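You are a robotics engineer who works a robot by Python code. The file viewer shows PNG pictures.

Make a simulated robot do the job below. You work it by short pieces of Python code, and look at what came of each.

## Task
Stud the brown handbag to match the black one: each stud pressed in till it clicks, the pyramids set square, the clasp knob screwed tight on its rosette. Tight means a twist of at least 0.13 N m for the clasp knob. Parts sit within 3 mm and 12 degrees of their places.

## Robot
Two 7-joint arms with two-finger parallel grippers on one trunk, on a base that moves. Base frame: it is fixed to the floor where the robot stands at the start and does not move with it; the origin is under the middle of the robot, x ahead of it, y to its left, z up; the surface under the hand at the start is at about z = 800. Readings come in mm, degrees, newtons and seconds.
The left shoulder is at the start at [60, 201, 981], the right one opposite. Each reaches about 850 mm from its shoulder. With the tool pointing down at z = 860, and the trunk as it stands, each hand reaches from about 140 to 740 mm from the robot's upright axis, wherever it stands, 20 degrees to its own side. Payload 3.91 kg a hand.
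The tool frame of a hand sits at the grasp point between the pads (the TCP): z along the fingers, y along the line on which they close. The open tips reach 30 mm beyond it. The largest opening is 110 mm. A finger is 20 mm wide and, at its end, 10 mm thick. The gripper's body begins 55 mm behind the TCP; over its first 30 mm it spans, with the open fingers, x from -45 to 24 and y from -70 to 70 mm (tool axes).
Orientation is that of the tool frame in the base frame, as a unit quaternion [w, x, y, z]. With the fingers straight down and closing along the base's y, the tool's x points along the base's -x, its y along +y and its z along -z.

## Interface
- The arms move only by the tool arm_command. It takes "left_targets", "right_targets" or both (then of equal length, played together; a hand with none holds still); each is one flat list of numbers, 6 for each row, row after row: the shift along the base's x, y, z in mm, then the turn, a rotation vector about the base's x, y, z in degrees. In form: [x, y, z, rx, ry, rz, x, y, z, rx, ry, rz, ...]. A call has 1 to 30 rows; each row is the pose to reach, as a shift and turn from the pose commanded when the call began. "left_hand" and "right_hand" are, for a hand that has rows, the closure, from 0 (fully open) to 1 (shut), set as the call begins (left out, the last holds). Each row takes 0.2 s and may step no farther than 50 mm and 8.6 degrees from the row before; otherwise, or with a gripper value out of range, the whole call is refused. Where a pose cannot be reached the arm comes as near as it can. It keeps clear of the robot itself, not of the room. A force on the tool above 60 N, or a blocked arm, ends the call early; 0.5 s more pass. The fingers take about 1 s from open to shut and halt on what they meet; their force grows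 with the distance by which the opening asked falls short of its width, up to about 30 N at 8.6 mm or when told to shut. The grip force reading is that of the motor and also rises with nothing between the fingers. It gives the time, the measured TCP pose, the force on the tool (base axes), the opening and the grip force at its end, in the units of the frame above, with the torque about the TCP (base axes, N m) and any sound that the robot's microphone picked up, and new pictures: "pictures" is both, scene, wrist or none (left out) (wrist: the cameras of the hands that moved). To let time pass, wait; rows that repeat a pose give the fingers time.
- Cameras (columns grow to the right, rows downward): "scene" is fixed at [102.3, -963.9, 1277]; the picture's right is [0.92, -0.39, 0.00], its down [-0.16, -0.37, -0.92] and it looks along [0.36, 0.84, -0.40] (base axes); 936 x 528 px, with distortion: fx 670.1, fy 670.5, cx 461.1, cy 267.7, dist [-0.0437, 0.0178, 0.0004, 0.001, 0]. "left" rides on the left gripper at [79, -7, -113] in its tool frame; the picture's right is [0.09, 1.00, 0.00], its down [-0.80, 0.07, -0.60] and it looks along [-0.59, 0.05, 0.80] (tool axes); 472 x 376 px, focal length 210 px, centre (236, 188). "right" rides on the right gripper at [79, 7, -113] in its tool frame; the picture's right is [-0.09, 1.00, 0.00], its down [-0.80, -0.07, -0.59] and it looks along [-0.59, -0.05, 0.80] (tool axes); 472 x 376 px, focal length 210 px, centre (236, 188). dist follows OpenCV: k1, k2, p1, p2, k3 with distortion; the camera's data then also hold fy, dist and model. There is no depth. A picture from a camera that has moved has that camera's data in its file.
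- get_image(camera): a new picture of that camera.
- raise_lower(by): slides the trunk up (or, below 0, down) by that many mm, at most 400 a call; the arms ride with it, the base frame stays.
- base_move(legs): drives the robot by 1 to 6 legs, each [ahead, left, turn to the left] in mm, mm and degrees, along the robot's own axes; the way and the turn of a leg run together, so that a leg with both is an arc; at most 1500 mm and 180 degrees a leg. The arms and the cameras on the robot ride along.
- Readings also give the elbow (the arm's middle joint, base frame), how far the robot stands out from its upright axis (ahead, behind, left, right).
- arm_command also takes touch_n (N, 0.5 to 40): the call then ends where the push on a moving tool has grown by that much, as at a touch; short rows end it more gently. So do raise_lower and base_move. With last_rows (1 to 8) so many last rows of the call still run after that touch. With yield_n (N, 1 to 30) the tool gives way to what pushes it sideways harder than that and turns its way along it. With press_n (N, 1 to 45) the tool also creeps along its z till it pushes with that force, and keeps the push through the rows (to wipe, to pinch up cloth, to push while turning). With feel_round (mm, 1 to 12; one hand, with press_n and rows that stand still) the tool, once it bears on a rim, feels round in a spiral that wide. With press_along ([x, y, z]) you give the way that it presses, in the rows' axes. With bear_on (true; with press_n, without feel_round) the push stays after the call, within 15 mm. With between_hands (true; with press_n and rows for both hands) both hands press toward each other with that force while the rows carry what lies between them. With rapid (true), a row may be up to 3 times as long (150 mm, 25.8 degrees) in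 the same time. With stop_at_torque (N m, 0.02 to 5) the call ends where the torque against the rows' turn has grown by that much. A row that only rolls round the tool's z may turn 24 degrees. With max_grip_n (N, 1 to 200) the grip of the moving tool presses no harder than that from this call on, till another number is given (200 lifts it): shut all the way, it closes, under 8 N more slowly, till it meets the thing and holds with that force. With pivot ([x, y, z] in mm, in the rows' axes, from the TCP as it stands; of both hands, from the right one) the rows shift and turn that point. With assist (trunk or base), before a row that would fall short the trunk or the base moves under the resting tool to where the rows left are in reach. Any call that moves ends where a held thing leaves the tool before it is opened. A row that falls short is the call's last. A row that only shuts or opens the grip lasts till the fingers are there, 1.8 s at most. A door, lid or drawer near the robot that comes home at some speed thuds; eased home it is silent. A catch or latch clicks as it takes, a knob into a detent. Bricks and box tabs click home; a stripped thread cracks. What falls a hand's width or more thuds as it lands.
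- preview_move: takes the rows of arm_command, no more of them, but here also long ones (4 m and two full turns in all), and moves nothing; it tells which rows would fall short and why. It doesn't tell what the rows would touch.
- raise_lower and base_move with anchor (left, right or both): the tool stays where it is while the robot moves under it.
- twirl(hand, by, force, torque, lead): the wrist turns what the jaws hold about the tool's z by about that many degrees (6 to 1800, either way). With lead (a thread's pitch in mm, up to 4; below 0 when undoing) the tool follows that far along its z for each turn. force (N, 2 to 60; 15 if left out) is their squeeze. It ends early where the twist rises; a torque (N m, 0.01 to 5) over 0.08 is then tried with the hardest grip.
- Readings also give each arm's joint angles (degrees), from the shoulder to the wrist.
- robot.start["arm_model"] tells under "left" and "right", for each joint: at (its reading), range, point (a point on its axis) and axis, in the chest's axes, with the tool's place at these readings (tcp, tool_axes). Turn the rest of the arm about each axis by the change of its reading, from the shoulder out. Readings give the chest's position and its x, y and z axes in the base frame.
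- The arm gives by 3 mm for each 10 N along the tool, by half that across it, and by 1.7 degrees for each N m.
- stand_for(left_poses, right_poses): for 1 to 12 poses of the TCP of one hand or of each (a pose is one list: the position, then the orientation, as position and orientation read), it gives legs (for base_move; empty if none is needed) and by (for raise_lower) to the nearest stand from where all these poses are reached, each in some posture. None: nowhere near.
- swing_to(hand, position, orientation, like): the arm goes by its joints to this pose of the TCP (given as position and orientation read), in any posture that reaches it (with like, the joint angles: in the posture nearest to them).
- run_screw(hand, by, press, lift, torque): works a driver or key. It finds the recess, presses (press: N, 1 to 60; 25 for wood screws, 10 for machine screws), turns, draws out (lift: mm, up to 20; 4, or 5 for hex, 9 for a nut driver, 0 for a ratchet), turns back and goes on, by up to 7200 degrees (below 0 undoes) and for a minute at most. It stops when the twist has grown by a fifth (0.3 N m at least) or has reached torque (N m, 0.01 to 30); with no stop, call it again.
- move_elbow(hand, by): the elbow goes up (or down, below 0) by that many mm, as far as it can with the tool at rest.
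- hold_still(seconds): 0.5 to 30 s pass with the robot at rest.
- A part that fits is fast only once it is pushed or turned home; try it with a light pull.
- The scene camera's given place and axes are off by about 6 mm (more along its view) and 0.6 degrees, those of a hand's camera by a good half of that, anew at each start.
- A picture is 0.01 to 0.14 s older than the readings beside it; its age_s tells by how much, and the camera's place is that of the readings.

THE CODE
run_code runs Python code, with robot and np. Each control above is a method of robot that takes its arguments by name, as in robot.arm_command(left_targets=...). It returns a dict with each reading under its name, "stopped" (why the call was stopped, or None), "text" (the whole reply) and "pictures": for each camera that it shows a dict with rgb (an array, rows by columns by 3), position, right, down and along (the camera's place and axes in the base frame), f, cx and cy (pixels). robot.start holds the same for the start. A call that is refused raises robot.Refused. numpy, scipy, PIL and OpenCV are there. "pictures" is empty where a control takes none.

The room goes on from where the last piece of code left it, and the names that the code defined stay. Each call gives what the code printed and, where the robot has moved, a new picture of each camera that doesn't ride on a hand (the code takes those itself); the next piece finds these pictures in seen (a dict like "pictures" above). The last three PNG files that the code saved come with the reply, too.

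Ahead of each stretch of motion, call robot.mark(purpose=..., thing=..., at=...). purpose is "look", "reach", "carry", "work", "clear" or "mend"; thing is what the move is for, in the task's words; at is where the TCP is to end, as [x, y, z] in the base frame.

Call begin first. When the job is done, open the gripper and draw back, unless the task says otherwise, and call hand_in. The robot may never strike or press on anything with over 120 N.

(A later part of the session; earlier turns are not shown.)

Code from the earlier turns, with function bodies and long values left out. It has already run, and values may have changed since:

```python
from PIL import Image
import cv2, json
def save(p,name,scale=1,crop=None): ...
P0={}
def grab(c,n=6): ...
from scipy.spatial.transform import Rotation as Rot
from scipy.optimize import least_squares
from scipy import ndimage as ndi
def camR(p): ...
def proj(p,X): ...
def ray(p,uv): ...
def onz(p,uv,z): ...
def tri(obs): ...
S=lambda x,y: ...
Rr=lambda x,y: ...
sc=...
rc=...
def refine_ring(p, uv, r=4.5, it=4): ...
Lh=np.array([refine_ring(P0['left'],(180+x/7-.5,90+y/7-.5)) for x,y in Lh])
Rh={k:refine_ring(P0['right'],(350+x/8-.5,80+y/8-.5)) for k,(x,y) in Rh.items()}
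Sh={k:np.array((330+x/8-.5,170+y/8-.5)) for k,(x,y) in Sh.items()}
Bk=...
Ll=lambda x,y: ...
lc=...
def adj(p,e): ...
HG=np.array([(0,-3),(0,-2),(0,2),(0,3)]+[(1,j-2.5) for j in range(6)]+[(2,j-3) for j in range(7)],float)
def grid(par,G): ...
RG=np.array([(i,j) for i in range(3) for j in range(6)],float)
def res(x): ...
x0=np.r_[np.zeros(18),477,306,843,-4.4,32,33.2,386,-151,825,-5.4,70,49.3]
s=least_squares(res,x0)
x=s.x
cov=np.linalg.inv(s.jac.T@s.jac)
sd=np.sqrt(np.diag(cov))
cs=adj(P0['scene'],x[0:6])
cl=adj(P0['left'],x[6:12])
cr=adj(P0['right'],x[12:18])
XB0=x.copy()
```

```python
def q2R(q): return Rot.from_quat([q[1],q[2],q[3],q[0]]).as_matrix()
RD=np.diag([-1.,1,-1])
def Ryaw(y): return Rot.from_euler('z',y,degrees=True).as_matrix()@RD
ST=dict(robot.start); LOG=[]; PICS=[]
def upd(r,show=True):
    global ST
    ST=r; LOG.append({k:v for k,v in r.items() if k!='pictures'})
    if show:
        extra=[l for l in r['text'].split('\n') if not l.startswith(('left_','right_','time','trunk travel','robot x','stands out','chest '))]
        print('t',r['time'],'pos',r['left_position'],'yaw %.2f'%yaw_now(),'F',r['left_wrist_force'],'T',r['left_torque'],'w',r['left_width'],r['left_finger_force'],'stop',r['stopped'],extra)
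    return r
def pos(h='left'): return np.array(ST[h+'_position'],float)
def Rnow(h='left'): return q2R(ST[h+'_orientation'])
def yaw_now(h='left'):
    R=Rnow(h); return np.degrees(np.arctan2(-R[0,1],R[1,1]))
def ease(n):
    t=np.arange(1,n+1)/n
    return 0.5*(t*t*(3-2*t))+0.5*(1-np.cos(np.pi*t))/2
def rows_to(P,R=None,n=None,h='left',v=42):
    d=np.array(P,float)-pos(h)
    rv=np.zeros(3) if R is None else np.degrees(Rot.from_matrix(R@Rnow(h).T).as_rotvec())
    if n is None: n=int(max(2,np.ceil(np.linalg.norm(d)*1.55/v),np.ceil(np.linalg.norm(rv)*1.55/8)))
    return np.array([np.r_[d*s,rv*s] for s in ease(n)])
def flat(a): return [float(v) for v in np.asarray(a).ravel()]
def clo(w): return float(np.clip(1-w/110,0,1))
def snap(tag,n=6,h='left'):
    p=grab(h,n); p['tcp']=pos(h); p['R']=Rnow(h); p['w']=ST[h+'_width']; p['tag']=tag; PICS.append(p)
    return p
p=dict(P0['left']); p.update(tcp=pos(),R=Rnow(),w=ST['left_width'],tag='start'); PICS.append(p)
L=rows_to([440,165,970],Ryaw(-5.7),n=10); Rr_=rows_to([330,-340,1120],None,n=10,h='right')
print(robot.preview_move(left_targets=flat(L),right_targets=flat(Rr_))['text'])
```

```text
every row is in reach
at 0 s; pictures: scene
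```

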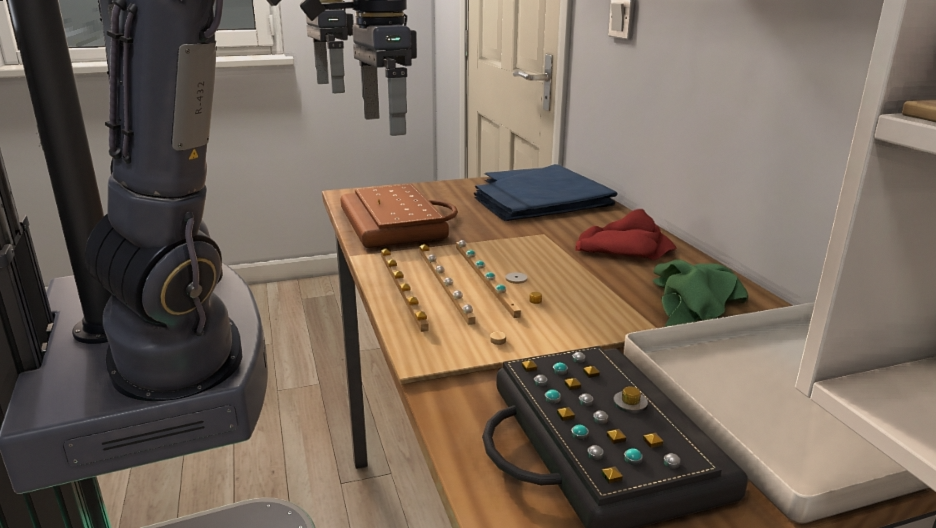

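```python
robot.mark(purpose='reach',thing='pyramid stud',at=[484,91,851])
r=upd(robot.arm_command(left_targets=flat(L),right_targets=flat(Rr_),left_hand=clo(30)))
print(r['text'])
p=snap('way1'); save(p,'l.png',3)
print(p['position'], p['R'].T@(p['position']-p['tcp']), PICS[0]['R'].T@(PICS[0]['position']-PICS[0]['tcp']))
print(camR(p)@p['R']); print(camR(PICS[0])@PICS[0]['R'])
```

```text
t 3.2 pos [439.2, 163.1, 970.1] yaw -5.73 F [-1.0, 0.6, 0.4] T [-0.01, 0.0, 0.01] w 29.6 0.1 stop None ["left joints allow a turn about the tool's z of: [230.0, -160.0]", "right joints allow a turn about the tool's z of: [170.0, -170.0]"]
time: 3.2
left_position: [439.2, 163.1, 970.1]
left_orientation: [0.0, 0.05, 0.999, 0.001]
left_wrist_force: [-1.0, 0.6, 0.4]
left_torque: [-0.01, 0.0, 0.01]
left_width: 29.6
left_finger_force: 0.1
left_joint angles: [-11.2, 20.0, 5.0, 98.0, -22.6, 69.3, 19.6]
left_elbow: [172.1, 291.0, 1286.3]
right_position: [330.5, -341.1, 1121.5]
right_orientation: [-0.001, -0.001, 1.0, 0.0]
right_wrist_force: [-0.3, 0.0, -0.3]
right_torque: [0.0, 0.01, 0.0]
right_width: 110.2
right_finger_force: 0.1
right_joint angles: [-11.9, -7.1, -12.3, 90.0, -21.7, 96.4, -2.9]
right_elbow: [19.8, -329.4, 1292.6]
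left joints allow a turn about the tool's z of: [230.0, -160.0]
right joints allow a turn about the tool's z of: [170.0, -170.0]
trunk travel left (down, up): [-425.0, 165.0]
robot x, y, heading: [-0.1, -1.1, 0.2]
stands out: [488.0, 287.0, 359.0, 411.0]
chest position: [1.3, -0.7, 979.8]
chest axes: [[1.0, 0.0, -0.0012], [0.0, 1.0, 0.0003], [0.0012, -0.0003, 1.0]]
[ 361.3  165.3 1084.7] [  77.74   -5.36 -114.6 ] [  77.53   -7.3  -114.45]
[[ 0.09  1.   -0.  ]
 [-0.8   0.07 -0.59]
 [-0.59  0.05  0.8 ]]
[[ 0.09  1.   -0.  ]
 [-0.8   0.07 -0.6 ]
 [-0.59  0.05  0.8 ]]
at 3 s; pictures: scene, l.png
```

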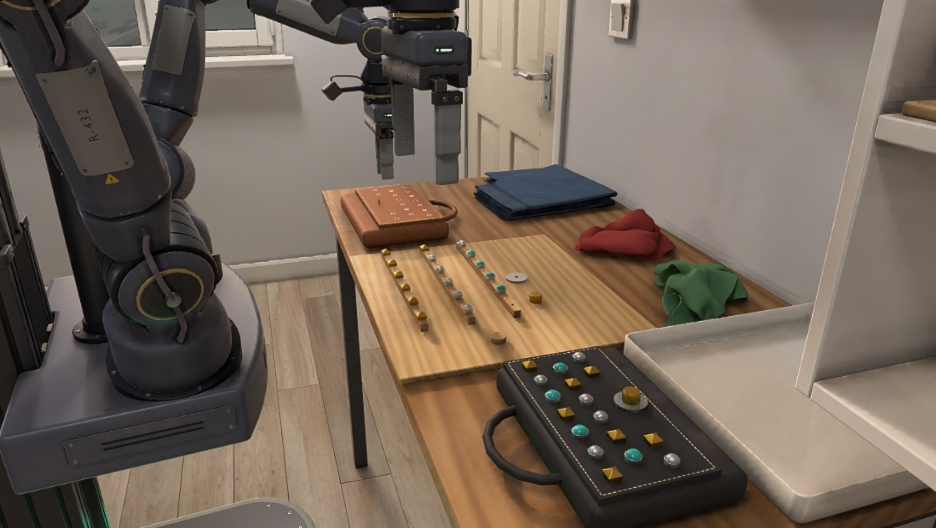

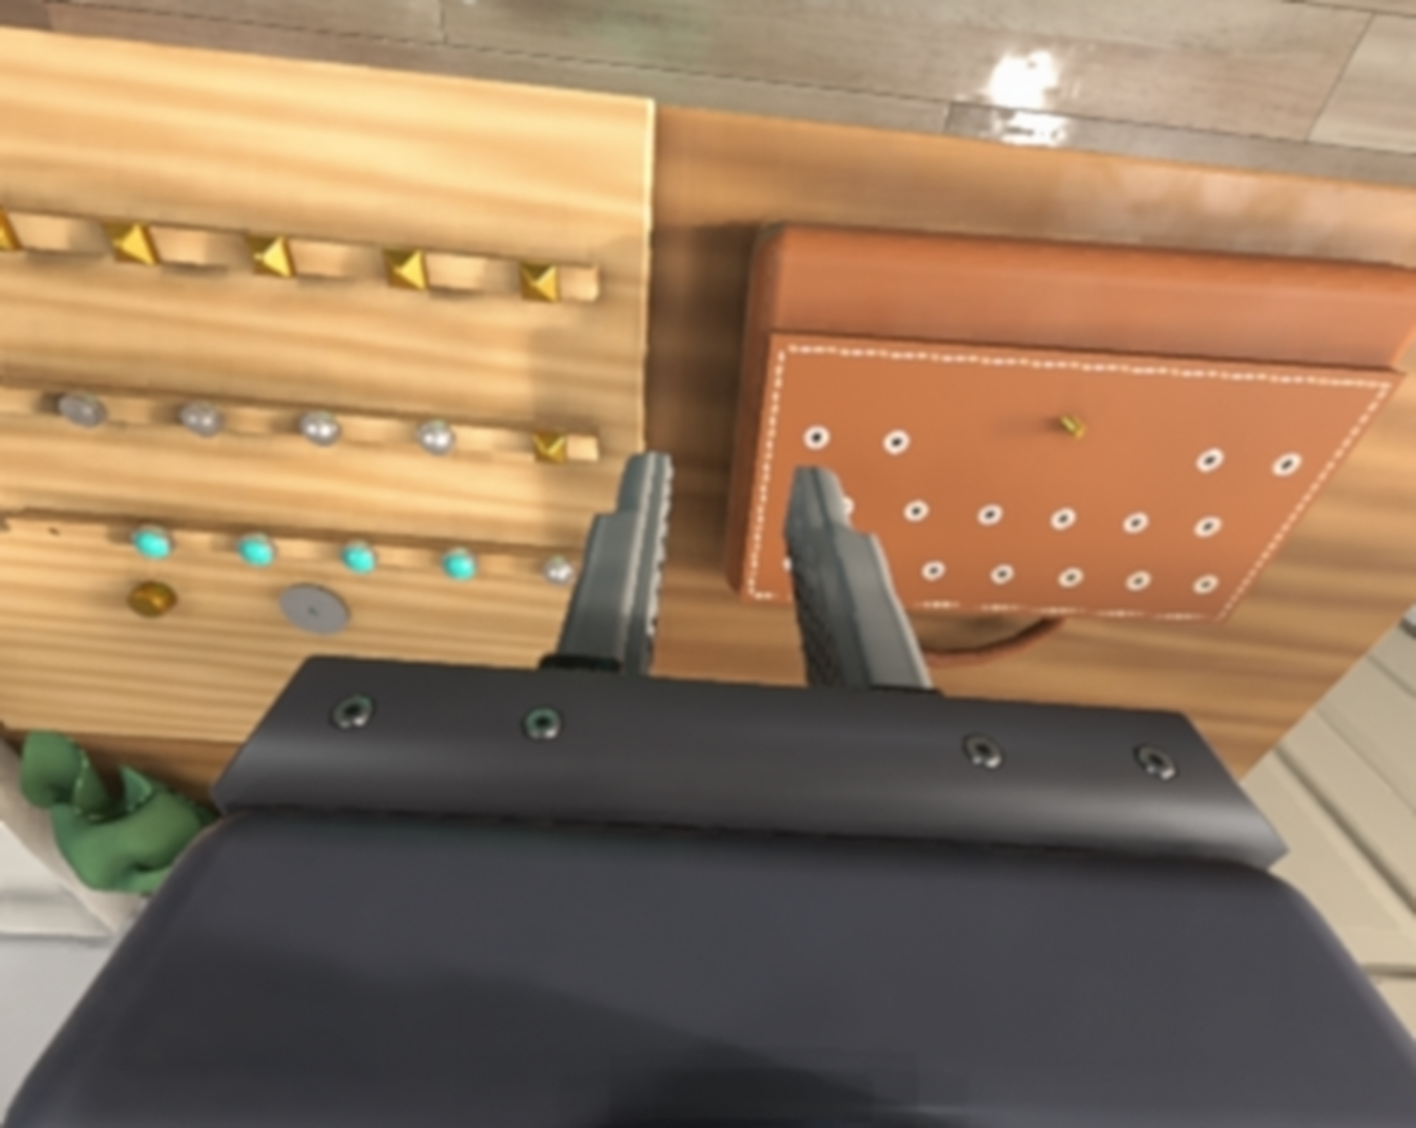

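```python
np.set_printoptions(precision=3)
RM=camR(PICS[1])@PICS[1]['R']; RM0=camR(PICS[0])@PICS[0]['R']; print(RM,RM0)
U,_,Vt=np.linalg.svd(RM+RM0); RM=U@Vt   # cam<-tool
TM=np.array([77.6,-6.5,-114.5])
def toolpose(p):
    Rc=camR(p);U,_,Vt=np.linalg.svd(Rc);Rc=U@Vt
    Rt=Rc.T@RM
    return p['position']-Rt@TM,Rt
for q in PICS: print(toolpose(q)[0],np.degrees(Rot.from_matrix(toolpose(q)[1]@RD.T).as_rotvec()))
def overlay(p,pts,name,crop,scale,col=(255,0,0)):
    im=Image.fromarray(p['rgb']).crop(crop); im=np.array(im.resize((im.width*scale,im.height*scale),Image.BICUBIC))
    for u,v in pts:
        cv2.drawMarker(im,(int(round((u+.5-crop[0])*scale-.5)),int(round((v+.5-crop[1])*scale-.5))),col,cv2.MARKER_CROSS,9,1)
    Image.fromarray(im).save(name)
p=PICS[1]; t,Rt=toolpose(p)
F=np.array([[sx*10,sy*(p['w']/2+k),z] for sx in(1,-1) for sy in (1,-1) for k in (0,10) for z in (30,0)])
overlay(p,proj(p,t+F@Rt.T),'l.png',(180,130,320,240),9)
overlay(p,np.r_[proj(p,grid(XB0[18:24],HG)),proj(p,grid(XB0[24:30],RG))],'s.png',(20,60,450,220),3)
```

```text
[[ 0.086  0.996 -0.   ]
 [-0.801  0.069 -0.595]
 [-0.592  0.051  0.804]] [[ 0.086  0.996 -0.   ]
 [-0.801  0.069 -0.596]
 [-0.593  0.051  0.803]]
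[ 370.034  248.592 1117.187] [ 0.003  0.084 -0.01 ]
[439.111 164.262 970.163] [ 0.113  0.031 -5.72 ]
at 3 s; pictures: l.png, s.png
```

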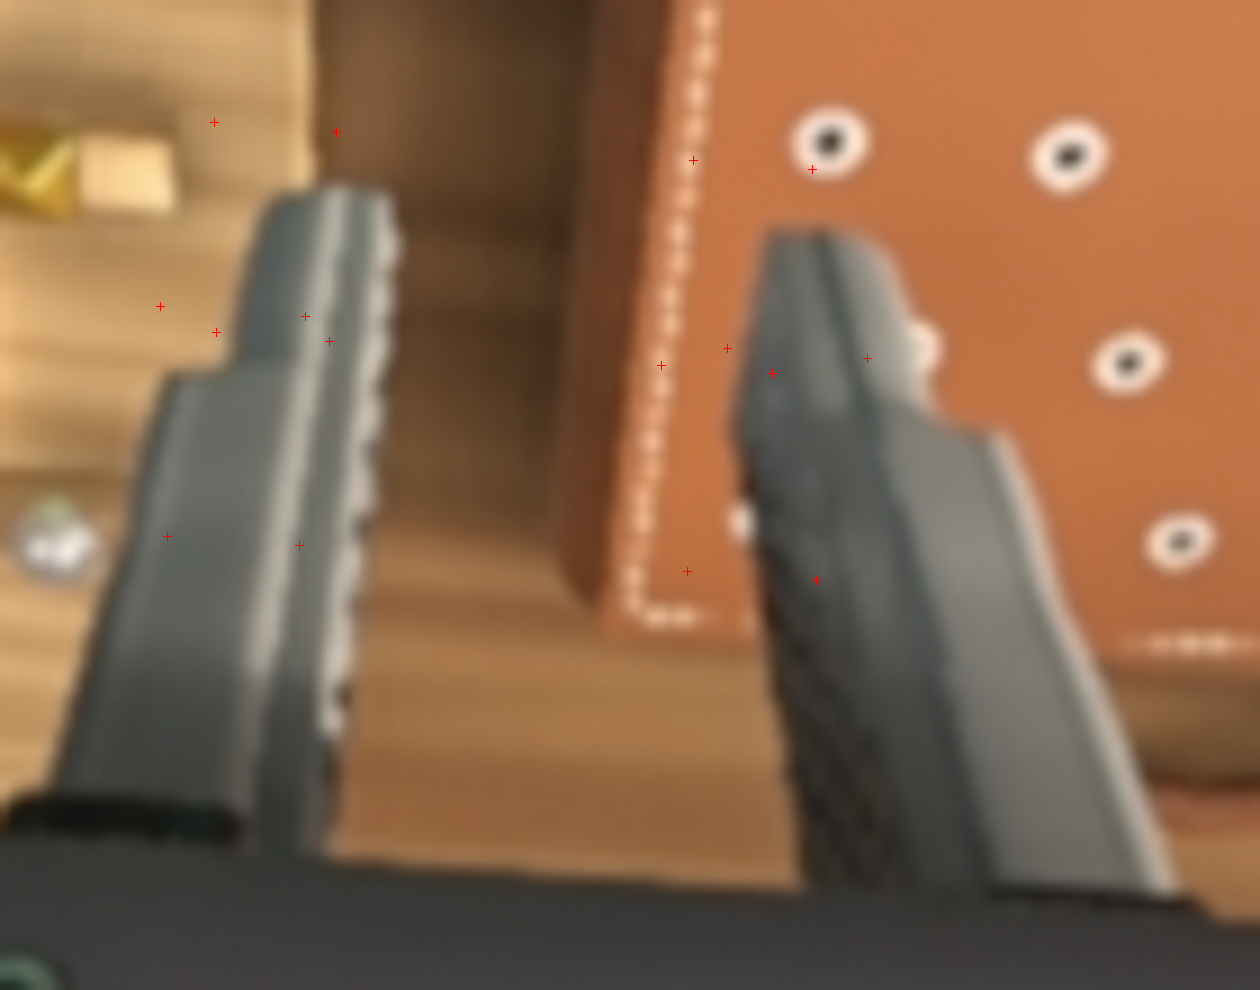

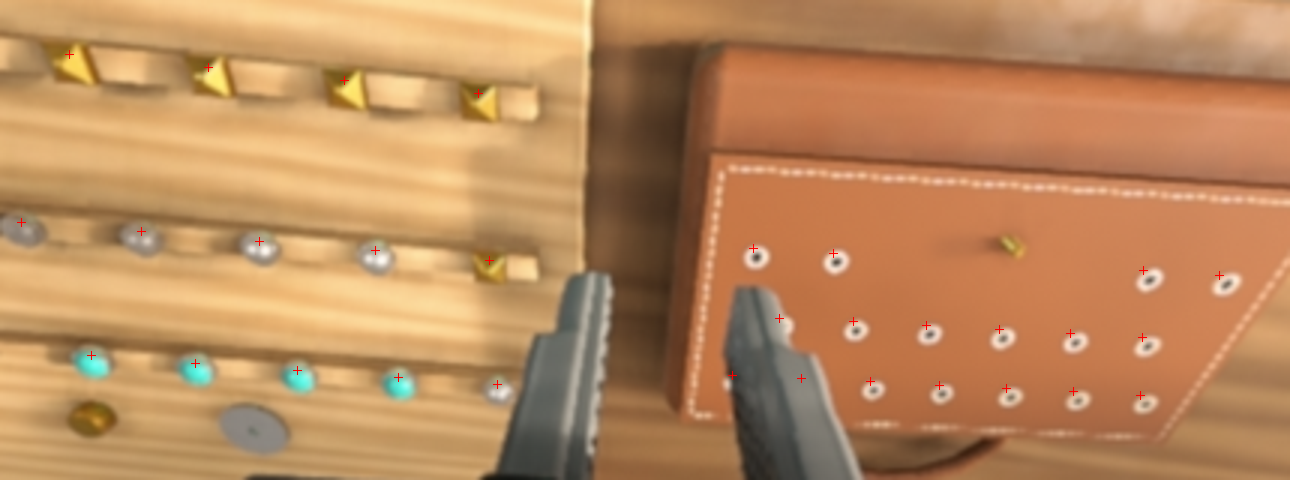

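```python
p=PICS[0]; t,Rt=toolpose(p)
F=np.array([[sx*10,sy*(p['w']/2+k),z] for sx in(1,-1) for sy in (1,-1) for k in (0,10) for z in (30,0)])
overlay(p,proj(p,t+F@Rt.T),'l.png',(80,130,200,240),9)
overlay(p,proj(p,t+F@Rt.T),'r.png',(290,140,410,250),9)
p=P0['right']; t=np.array(robot.start['right_position']); Rt=q2R(robot.start['right_orientation'])
overlay(p,proj(p,t+F@Rt.T),'s.png',(90,120,400,240),4)
```

```text
at 3 s; pictures: l.png, r.png, s.png
```

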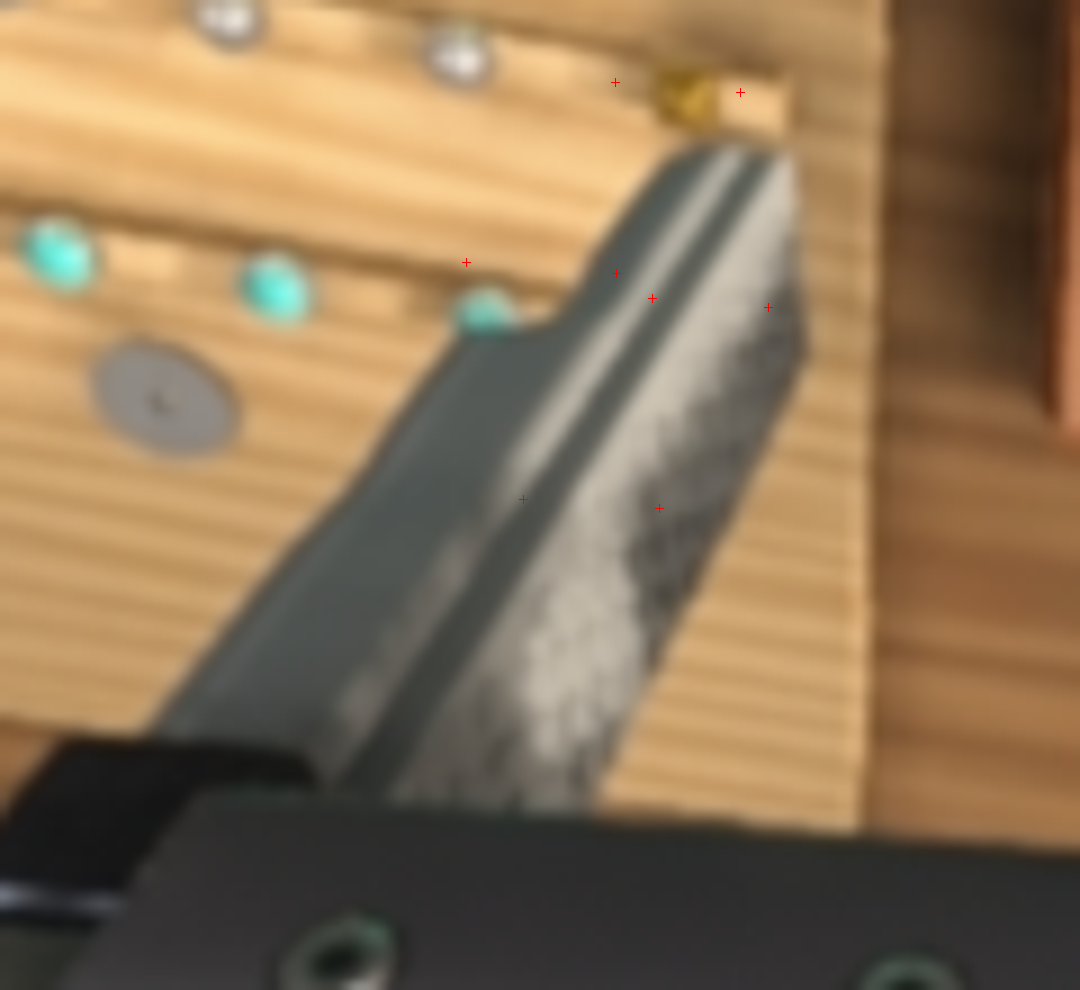

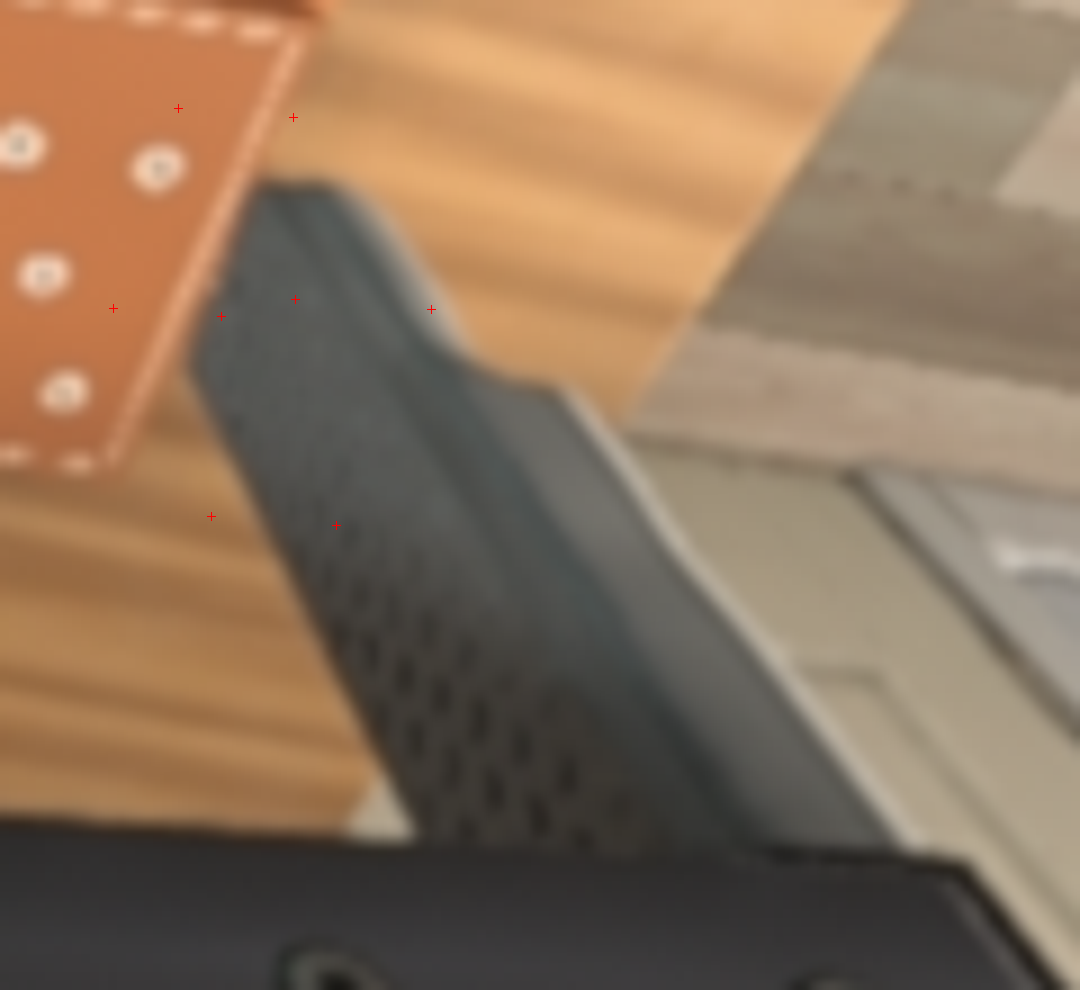

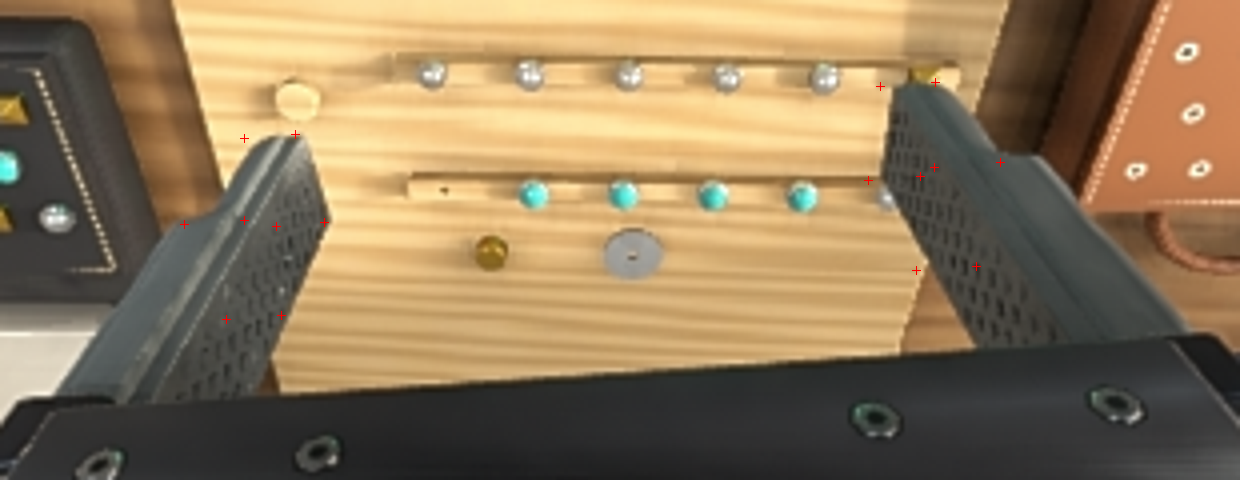

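```python
def c9(o,x,y,s=9): return np.array([o[0]+(x+.5)/s-.5,o[1]+(y+.5)/s-.5])
FO=[((10,-55.05,30),c9((80,130),788,150)),((-10,-55.05,30),c9((80,130),808,355)),((10,55.05,30),c9((290,140),255,183)),((-10,55.05,30),c9((290,140),188,368)),
    ((10,-14.8,30),c9((180,130),390,192)),((10,14.8,30),c9((180,130),768,232)),((-10,14.8,30),c9((180,130),730,428))]
FX=np.array([f[0] for f in FO],float); FU=np.array([f[1] for f in FO])
def mountcam(m):
    R=Rot.from_rotvec(np.radians(m[3:6])).as_matrix()@RM
    return dict(position=TM+m[:3],right=R[0],down=R[1],along=R[2],f=210.5,cx=236.,cy=188.)
def cam(p,m=None,e=None):
    m=M if m is None else m
    t,Rt=toolpose(p)
    if e is not None:
        t=t+e[:3]
        if len(e)>3: Rt=Rot.from_rotvec(np.radians(e[3:6])).as_matrix()@Rt
    c=mountcam(m); R=camR(c)@Rt.T
    return dict(position=t+Rt@c['position'],right=R[0],down=R[1],along=R[2],f=210.5,cx=236.,cy=188.,rgb=p['rgb'])
PICS[0]['holes']={k:Lh[k] for k in range(17)}
h1={0:(816,437),1:(896,442),2:(1210,460),3:(1286,464),5:(916,511),6:(990,515),7:(1063,519),8:(1135,523),9:(1207,526),11:(933,570),12:(1002,574),13:(1071,577),14:(1138,581),15:(1205,584)}
h1={ (k if k<11 else k+1):v for k,v in h1.items()}
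PICS[1]['holes']={k:refine_ring(PICS[1],(x/3-.5,y/3-.5),r=6) for k,(x,y) in h1.items()}
def ba(pics,x0=None,sdt=0.4,verbose=True):
    pics=[p for p in pics if p.get('holes')]
    def res(x):
        m=x[:6]; H=grid(x[6:12],HG); g=x[12]
        Fx=FX.copy(); Fx[:,1]+=np.sign(Fx[:,1])*g
        r=[(proj(mountcam(m),Fx)-FU).ravel()/.6, m[:3]/3.5, m[3:]/.5,[g/1.]]
        for i,p in enumerate(pics):
            e=x[13+6*i:19+6*i]; ks=list(p['holes'])
            r.append((proj(cam(p,m,e),H[ks])-np.array([p['holes'][k] for k in ks])).ravel()/.12)
            r+= [e[:3]/sdt,e[3:]/.06]
        return np.concatenate(r)
    x0=np.r_[np.zeros(6),XB0[18:24],0,np.zeros(6*len(pics))]
    s=least_squares(res,x0); x=s.x; sd=np.sqrt(np.diag(np.linalg.inv(s.jac.T@s.jac)))
    if verbose:
        print('rms',np.sqrt(np.mean(s.fun**2)),'finger res',s.fun[:14]*.6)
        print('mount',x[:6],sd[:6]);print('bag',x[6:12],sd[6:12],'g',x[12]);print(x[13:].reshape(-1,6))
    return x
x=ba(PICS); M=x[:6]; BAG=x[6:12]
```

```text
rms 0.4883474166897313 finger res [-0.062  0.006  0.351  0.712  0.142 -0.68  -0.446  0.547 -0.28   0.116  0.15  -0.68   0.    -0.085]
mount [ 3.598 -5.278  4.545  0.191  0.017  0.482] [0.654 0.423 1.046 0.122 0.139 0.168]
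bag [475.824 300.77  843.683  -3.953  31.838  32.893] [1.118 0.654 1.769 0.206 0.158 0.14 ] g 0.9396587683078806
[[-0.145 -0.023 -0.056 -0.009  0.013  0.022]
 [ 0.145  0.023  0.056  0.014 -0.019 -0.027]]
at 3 s; pictures: none, as the robot has not moved
```

```python
w1={'a':{2:(135,243),3:(272,257),4:(407,270),5:(540,283)},'b':{1:(82,410),2:(201,419),3:(320,428),4:(436,437),5:(549,448)},'c':{1:(152,543),2:(256,550),3:(359,557),4:(460,564),5:(559,571)}}
c0=cam(PICS[0]);c1=cam(PICS[1])
for k in w1:
    for j,uv in w1[k].items():
        print(k,j,onz(c1,np.array(uv)/3-.5,825)[0], tri([(c1,np.array(uv)/3-.5),(c0,Ll(*lc[k][j]))])[0] if j<len(lc[k]) else '')
print(onz(c1,np.array((54,530))/3-.5,820),onz(c1,np.array((313,610))/3-.5,811),onz(c1,np.array((152,599))/3-.5,813))
save(PICS[1],'l.png',8,(70,70,220,210))
```

```text
a 2 [398.995 -50.833 825.   ] [400.298 -57.263 817.316]
a 3 [404.011  -2.596 825.   ] [404.563  -4.521 821.964]
a 4 [408.793  46.121 825.   ] [409.589  44.441 821.116]
a 5 [413.675  95.145 825.   ] [414.635  93.948 820.474]
b 1 [ 463.009 -109.089  825.   ] [ 463.22  -110.994  822.886]
b 2 [467.397 -60.147 825.   ] [466.616 -59.387 825.639]
b 3 [471.86  -10.366 825.   ] [472.228 -11.018 823.98 ]
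b 4 [476.393  38.957 825.   ] [471.16   44.275 836.16 ]
b 5 [481.963  87.659 825.   ] [483.017  86.963 822.391]
c 1 [ 531.957 -116.11   825.   ] [ 533.448 -118.977  822.385]
c 2 [536.443 -66.624 825.   ] [538.974 -69.744 821.467]
c 3 [540.994 -16.887 825.   ] [545.085 -21.154 819.182]
c 4 [545.61   32.603 825.   ] 
c 5 [550.292  81.842 825.   ] 
[[ 527.327 -165.983  820.   ]] [[587.661 -65.024 811.   ]] [[ 577.549 -149.222  813.   ]]
at 3 s; pictures: l.png
```

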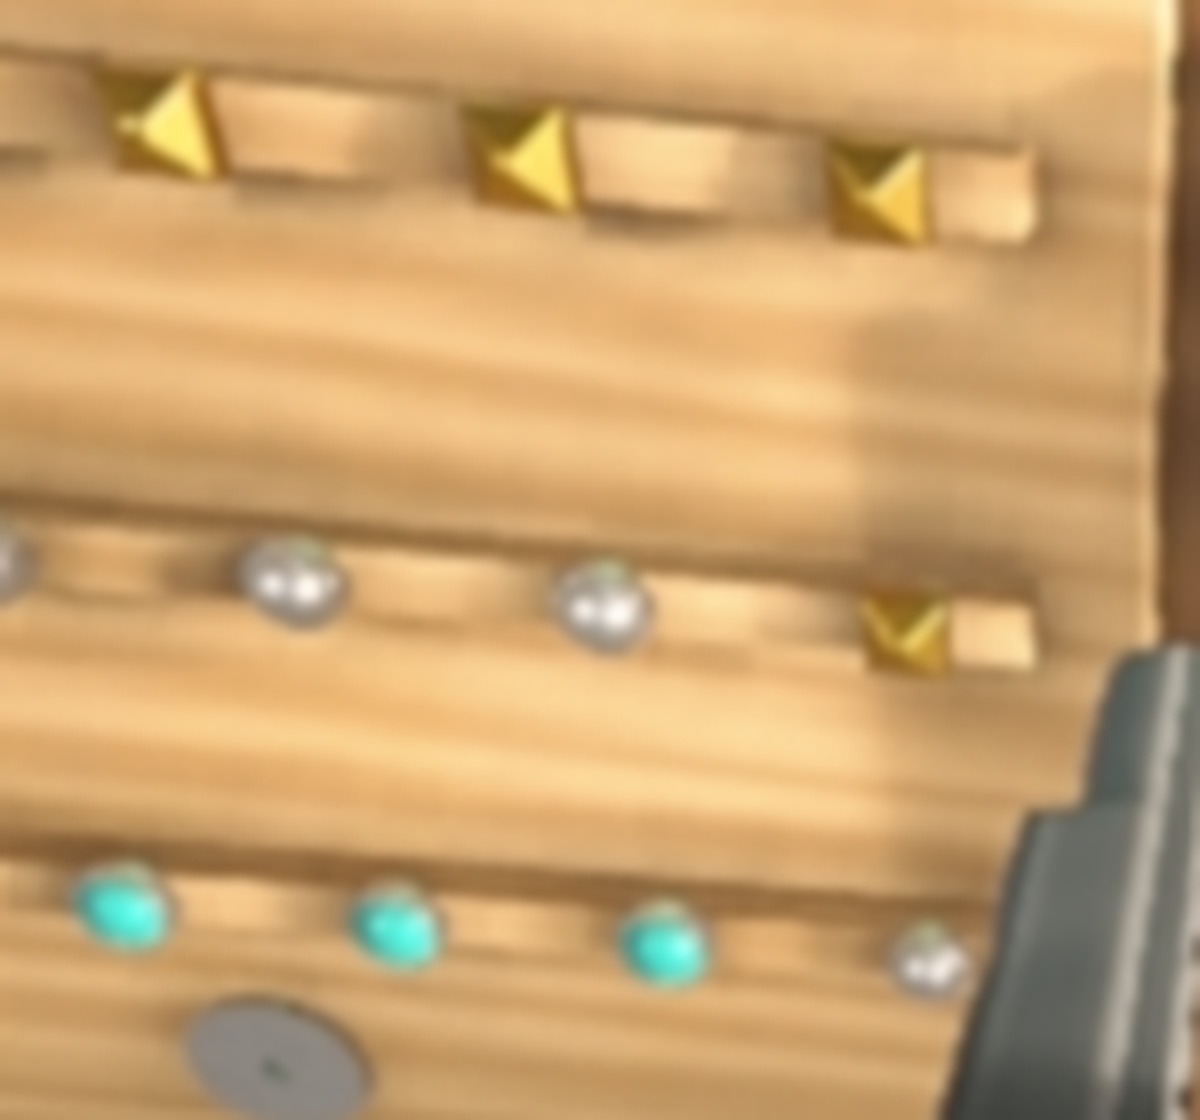

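```python
CUR={}
def here(n=1,tag=None):
    p=snap(tag,n) if tag else robot.get_image(camera='left')['pictures']['left']
    CUR['t'],CUR['R']=toolpose(p)
    return p
def rows_to(P,R=None,n=None,v=42):
    d=np.array(P,float)-CUR['t']
    rv=np.zeros(3) if R is None else np.degrees(Rot.from_matrix(R@CUR['R'].T).as_rotvec())
    if n is None: n=int(max(2,np.ceil(np.linalg.norm(d)*1.55/v),np.ceil(np.linalg.norm(rv)*1.55/8)))
    return np.array([np.r_[d*s,rv*s] for s in ease(n)])
def state():
    print('  cam-pose',CUR['t'],np.degrees(Rot.from_matrix(CUR['R']@RD.T).as_rotvec()),'read-cam',pos()-CUR['t'])
def upd(r,show=True):
    global ST
    ST=r; LOG.append({k:v for k,v in r.items() if k!='pictures'})
    if show:
        extra=[l for l in r['text'].split('\n') if not l.startswith(('left_','right_','time','trunk travel','robot x','stands out','chest ','left joints allow','right joints allow'))]
        print('t',r['time'],'pos',r['left_position'],'F',r['left_wrist_force'],'T',r['left_torque'],'w',r['left_width'],r['left_finger_force'],'stop',r['stopped'],extra)
    return r
here()
upd(robot.arm_command(left_targets=flat(rows_to([483,87,868],Ryaw(-5.5),n=6))))
p=here(8,'hover_b5'); state()
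save(p,'l.png',3); save(p,'r.png',9,(180,100,320,220))
```

```text
t 4.9 pos [482.8, 86.7, 869.1] F [-0.5, -0.3, 1.0] T [-0.02, -0.03, 0.03] w 29.6 0.1 stop None []
  cam-pose [483.863  87.16  867.699] [ 0.138 -0.141 -5.158] read-cam [-1.063 -0.46   1.401]
at 5 s; pictures: scene, l.png, r.png
```

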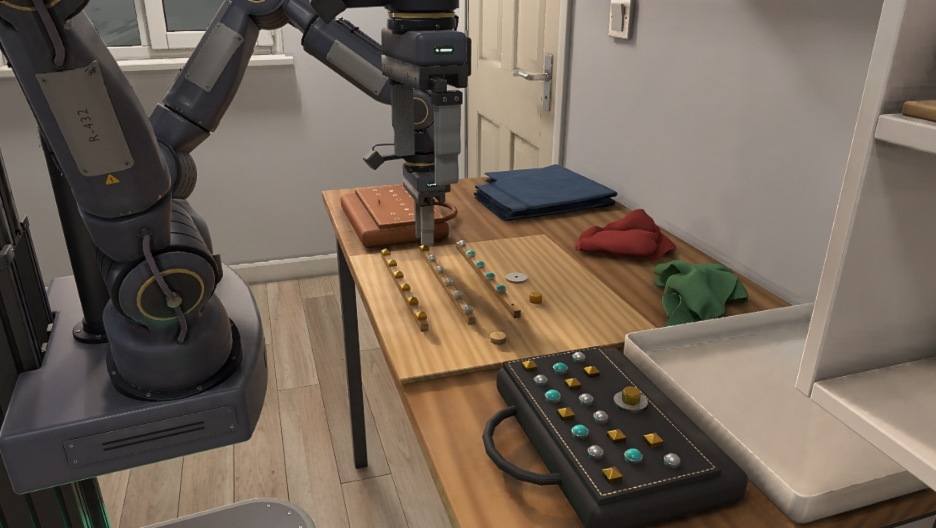

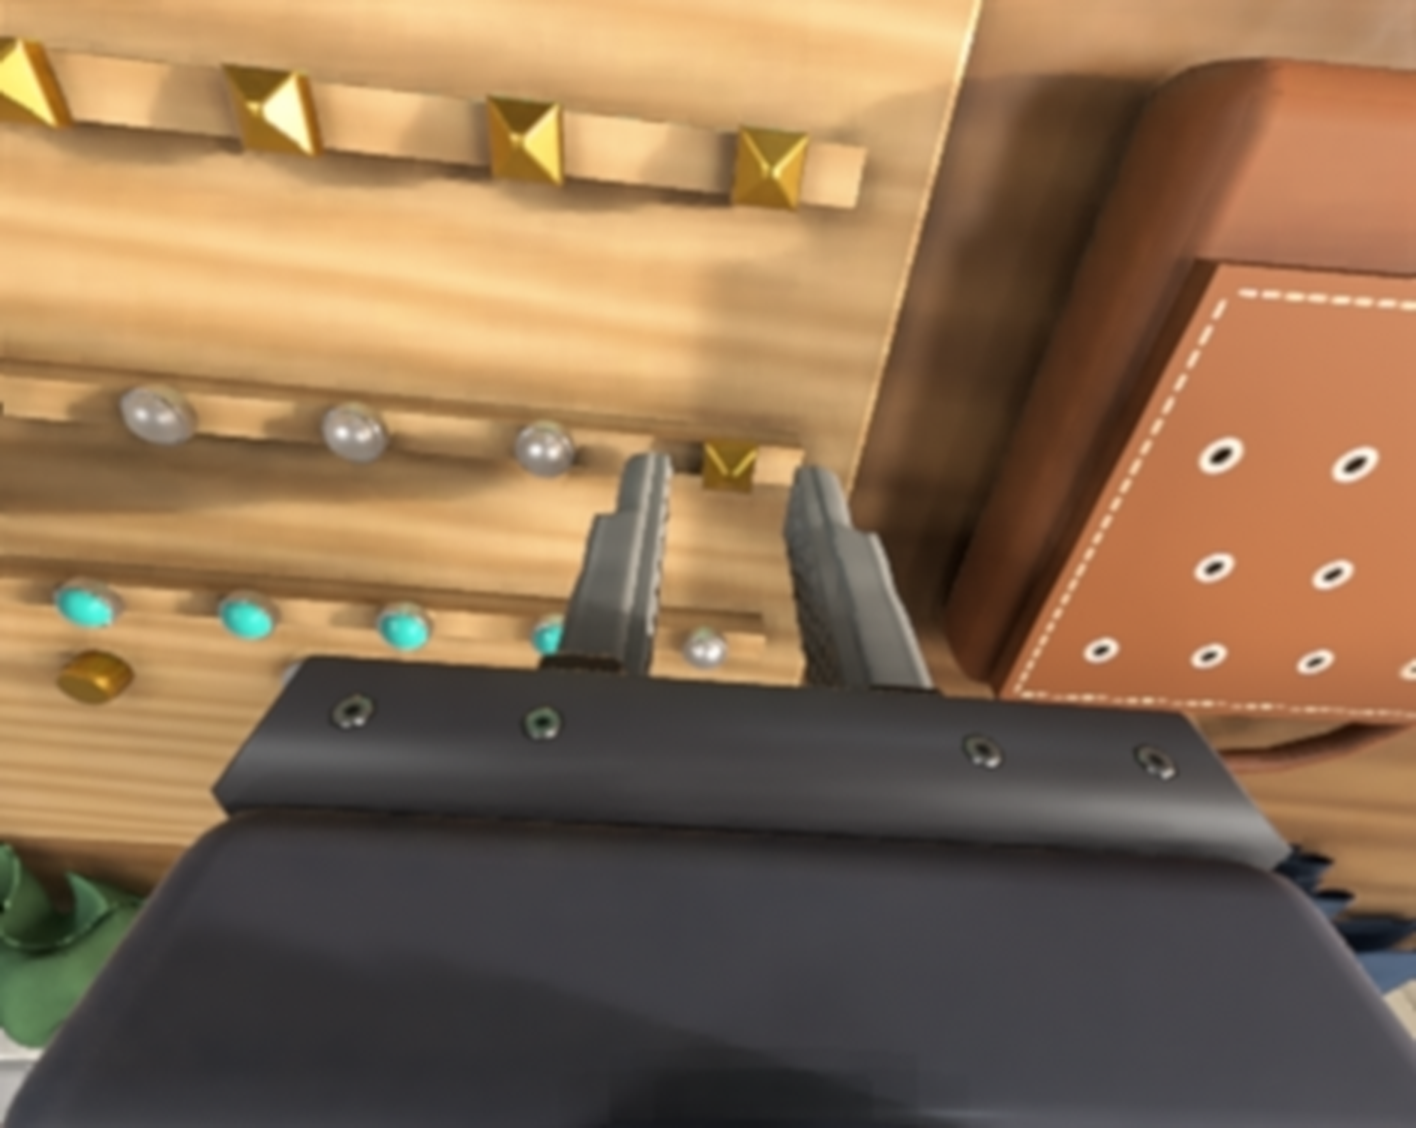

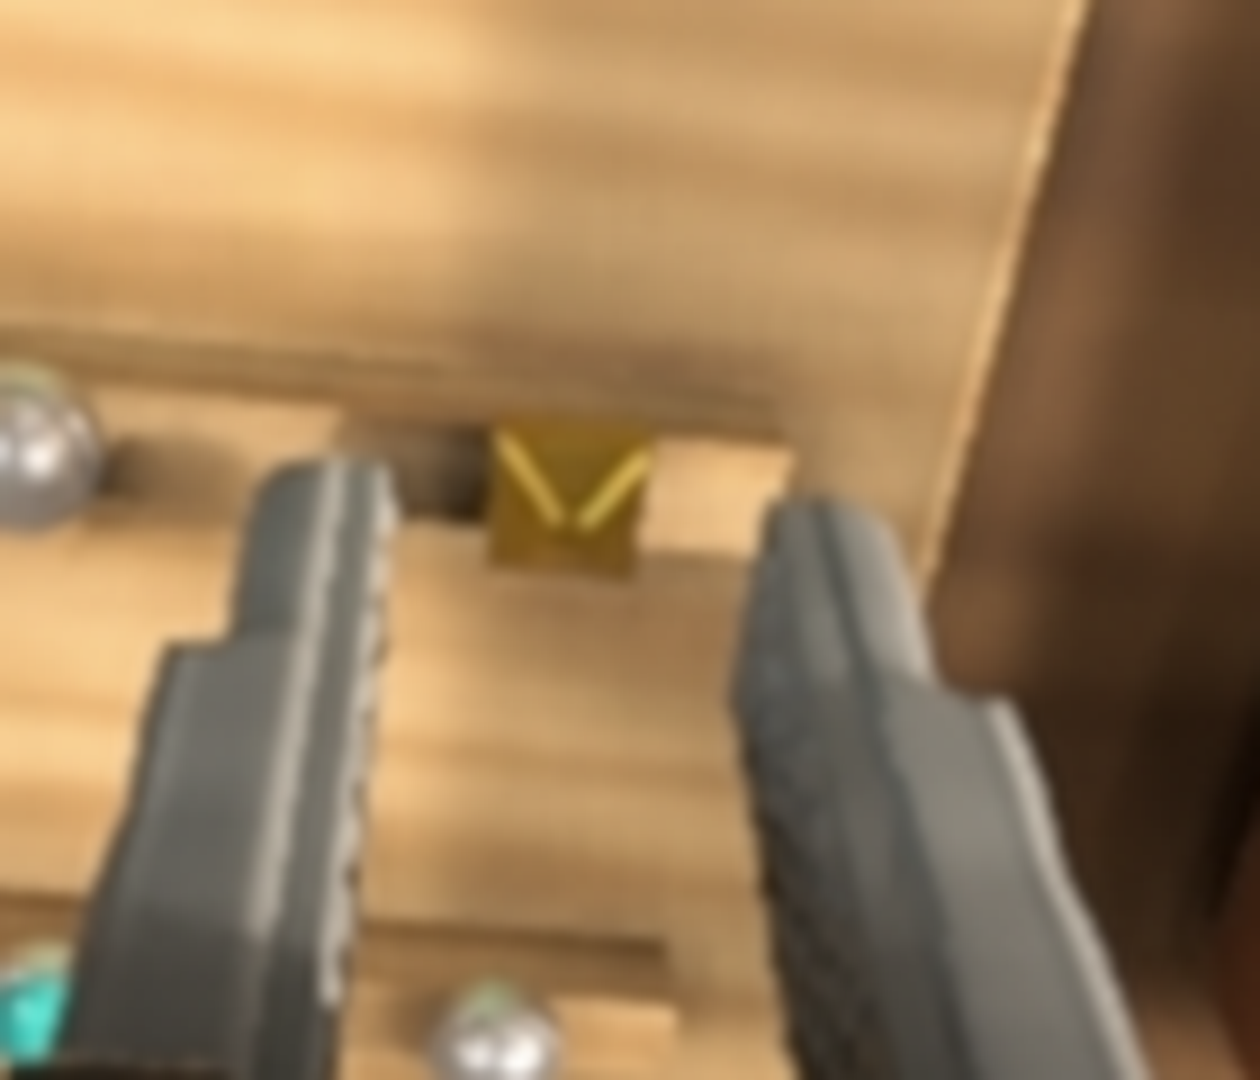

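```python
def rect(c,X,half=10,step=0.2,yaw=0):
    g=np.arange(-half,half+step/2,step); A,B=np.meshgrid(g,g,indexing='ij')
    cy,sy=np.cos(np.radians(yaw)),np.sin(np.radians(yaw))
    P=np.c_[X[0]+cy*A.ravel()-sy*B.ravel(),X[1]+sy*A.ravel()+cy*B.ravel(),np.full(A.size,X[2])]
    uv=proj(c,P).astype(np.float32)
    im=cv2.remap(c['rgb'].astype(np.float32),uv[:,0].reshape(A.shape),uv[:,1].reshape(A.shape),cv2.INTER_CUBIC,borderMode=cv2.BORDER_CONSTANT)
    return im,A,B
from scipy.special import erf
def fit_eyelet(c,X,verbose=False):
    uv0=proj(c,X)[0]
    if not(8<uv0[0]<464 and 8<uv0[1]<368): return None
    X=np.array(X,float)
    im,A,B=rect(c,X,9,0.3); b=im[:,:,2]
    # coarse
    d=np.hypot(A,B); T=((d>1.8)&(d<4.4)).astype(np.float32); T=cv2.GaussianBlur(T,(0,0),2)[10:-10,10:-10]
    cc=cv2.matchTemplate(b,T,cv2.TM_CCOEFF_NORMED); i,j=np.unravel_index(cc.argmax(),cc.shape)
    X[0]+=(i-10)*.3; X[1]+=(j-10)*.3
    if cc.max()<0.6: return None
    # fine: fit in the picture's pixels, blur modelled in the picture
    u0,v0=proj(c,X)[0]; cr=proj(c,X+7.0*np.c_[np.cos(np.arange(12)*.5236),np.sin(np.arange(12)*.5236),np.zeros(12)])
    x0,y0=np.floor(cr.min(0)).astype(int)-3; x1,y1=np.ceil(cr.max(0)).astype(int)+4
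    if x0<0 or y0<0 or x1>472 or y1>376: return None
    ss=3; yy,xx=np.mgrid[0:(y1-y0)*ss,0:(x1-x0)*ss]; uu=x0+(xx+.5)/ss-.5; vv=y0+(yy+.5)/ss-.5
    W=onz(c,np.c_[uu.ravel(),vv.ravel()],X[2])[:,:2].reshape(uu.shape+(2,))
    sub=c['rgb'][y0:y1,x0:x1,2].astype(float); mask=np.linalg.norm(W[1::ss,1::ss]-X[:2],axis=2)<7.3
    def mod(q):
        d=np.linalg.norm(W-q[:2],axis=2)
        o=.5*(1+erf((q[2]-d)/.25)); i=.5*(1+erf((q[3]-d)/.25))
        o=ndi.gaussian_filter(o,abs(q[4])*ss)[1::ss,1::ss]; i=ndi.gaussian_filter(i,abs(q[4])*ss)[1::ss,1::ss]
        Am=np.c_[np.ones(mask.sum()),o[mask],i[mask]]
        k=np.linalg.lstsq(Am,sub[mask],rcond=None)[0]
        return np.r_[Am@k-sub[mask],(q[2]-4.5)*20,(q[3]-1.8)*20],k
    s=least_squares(lambda q:mod(q)[0],np.r_[X[:2],4.5,1.8,.9],diff_step=None,x_scale=[1,1,1,1,1],max_nfev=20)
    k=mod(s.x)[1]; rms=np.sqrt(np.mean(s.fun**2))/max(k[1],1)
    if verbose: print(s.x,k,rms)
    if rms>0.07 or k[1]<40: return None
    return proj(c,np.r_[s.x[:2],X[2]])[0]
DONE={}
def find_holes(p,verbose=False,e=None):
    c=cam(p,e=e); H=grid(BAG,HG); out={}
    for k in range(17):
        if k in p.get('done',DONE): continue
        uv=fit_eyelet(c,H[k],verbose)
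        if uv is not None: out[k]=uv
    p['holes']=out; return out
for p in PICS: print(p['tag'],list(find_holes(p,p['tag']=='hover_b5')))
x=ba(PICS,sdt=1.0); M=x[:6]; BAG=x[6:12]
for p in PICS: print(p['tcp']-toolpose(p)[0])
```

```text
start [0, 1, 2, 3, 4, 5, 6, 7, 8, 9, 10, 11, 12, 13, 14, 15, 16]
way1 [0, 1, 2, 3, 4, 5, 6, 7, 8, 9, 12, 13, 14, 15, 16]
[469.403 201.856   4.577   2.121   0.843] [  81.197  148.368 -211.933] 0.039708864611275464
[471.617 234.507   4.576   2.151   0.838] [  88.318  146.603 -205.704] 0.03991385360581115
[502.149 216.022   4.661   2.1     0.825] [  78.089  151.855 -198.741] 0.03845617953191839
[504.357 248.735   4.662   2.169   0.835] [  82.849  151.98  -192.302] 0.041474795860567765
[532.655 197.538   4.723   2.044   0.821] [  67.809  152.81  -190.   ] 0.03505723145895426
[534.872 230.215   4.707   2.076   0.827] [  72.878  152.295 -186.531] 0.035611290951492444
[537.124 262.933   4.719   2.146   0.814] [  76.943  149.703 -173.902] 0.040856730454718236
hover_b5 [0, 1, 4, 5, 10, 11, 12]
rms 0.47080754458672786 finger res [-0.043 -0.096  0.327  0.628  0.135 -0.589 -0.481  0.628 -0.251  0.087  0.184 -0.654 -0.003 -0.06 ]
mount [ 3.502 -5.431  4.486  0.157 -0.043  0.544] [0.637 0.458 1.038 0.096 0.153 0.165]
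bag [476.038 301.095 843.07   -3.856  31.883  32.959] [1.167 0.95  1.69  0.204 0.162 0.156] g 0.9463359023068924
[[-0.157 -0.018  0.067 -0.012  0.004  0.036]
 [ 0.414  0.109 -0.214  0.016 -0.011 -0.019]
 [-0.257 -0.09   0.147 -0.     0.001 -0.017]]
[-0.134  0.808  0.013]
[ 0.089 -1.162 -0.063]
[-1.063 -0.46   1.401]
at 5 s; pictures: none, as the robot has not moved
```

```python
E={p['tag']:x[13+6*i:19+6*i] for i,p in enumerate(PICS)}
c2=cam(PICS[2],e=E['hover_b5']); c1=cam(PICS[1],e=E['way1'])
save(PICS[2],'r.png',8,(140,20,300,170))
save(PICS[2],'s.png',8,(0,110,200,240))
tiles=[]
for X in [(414.5,94,821),(409.5,44.4,821),(483,87,821),(478,37,821)]:
    row=[]
    for c in (c1,c2):
        im,A,B=rect(c,X,15,0.1,yaw=-5.5); im=np.clip(im,0,255).astype(np.uint8).copy()
        for g in (80,150,220): im[g,::4]=(255,0,0); im[::4,g]=(255,0,0)
        row.append(im)
    tiles.append(np.vstack(row))
Image.fromarray(np.hstack(tiles)).save('l.png')
```

```text
at 5 s; pictures: r.png, s.png, l.png
```

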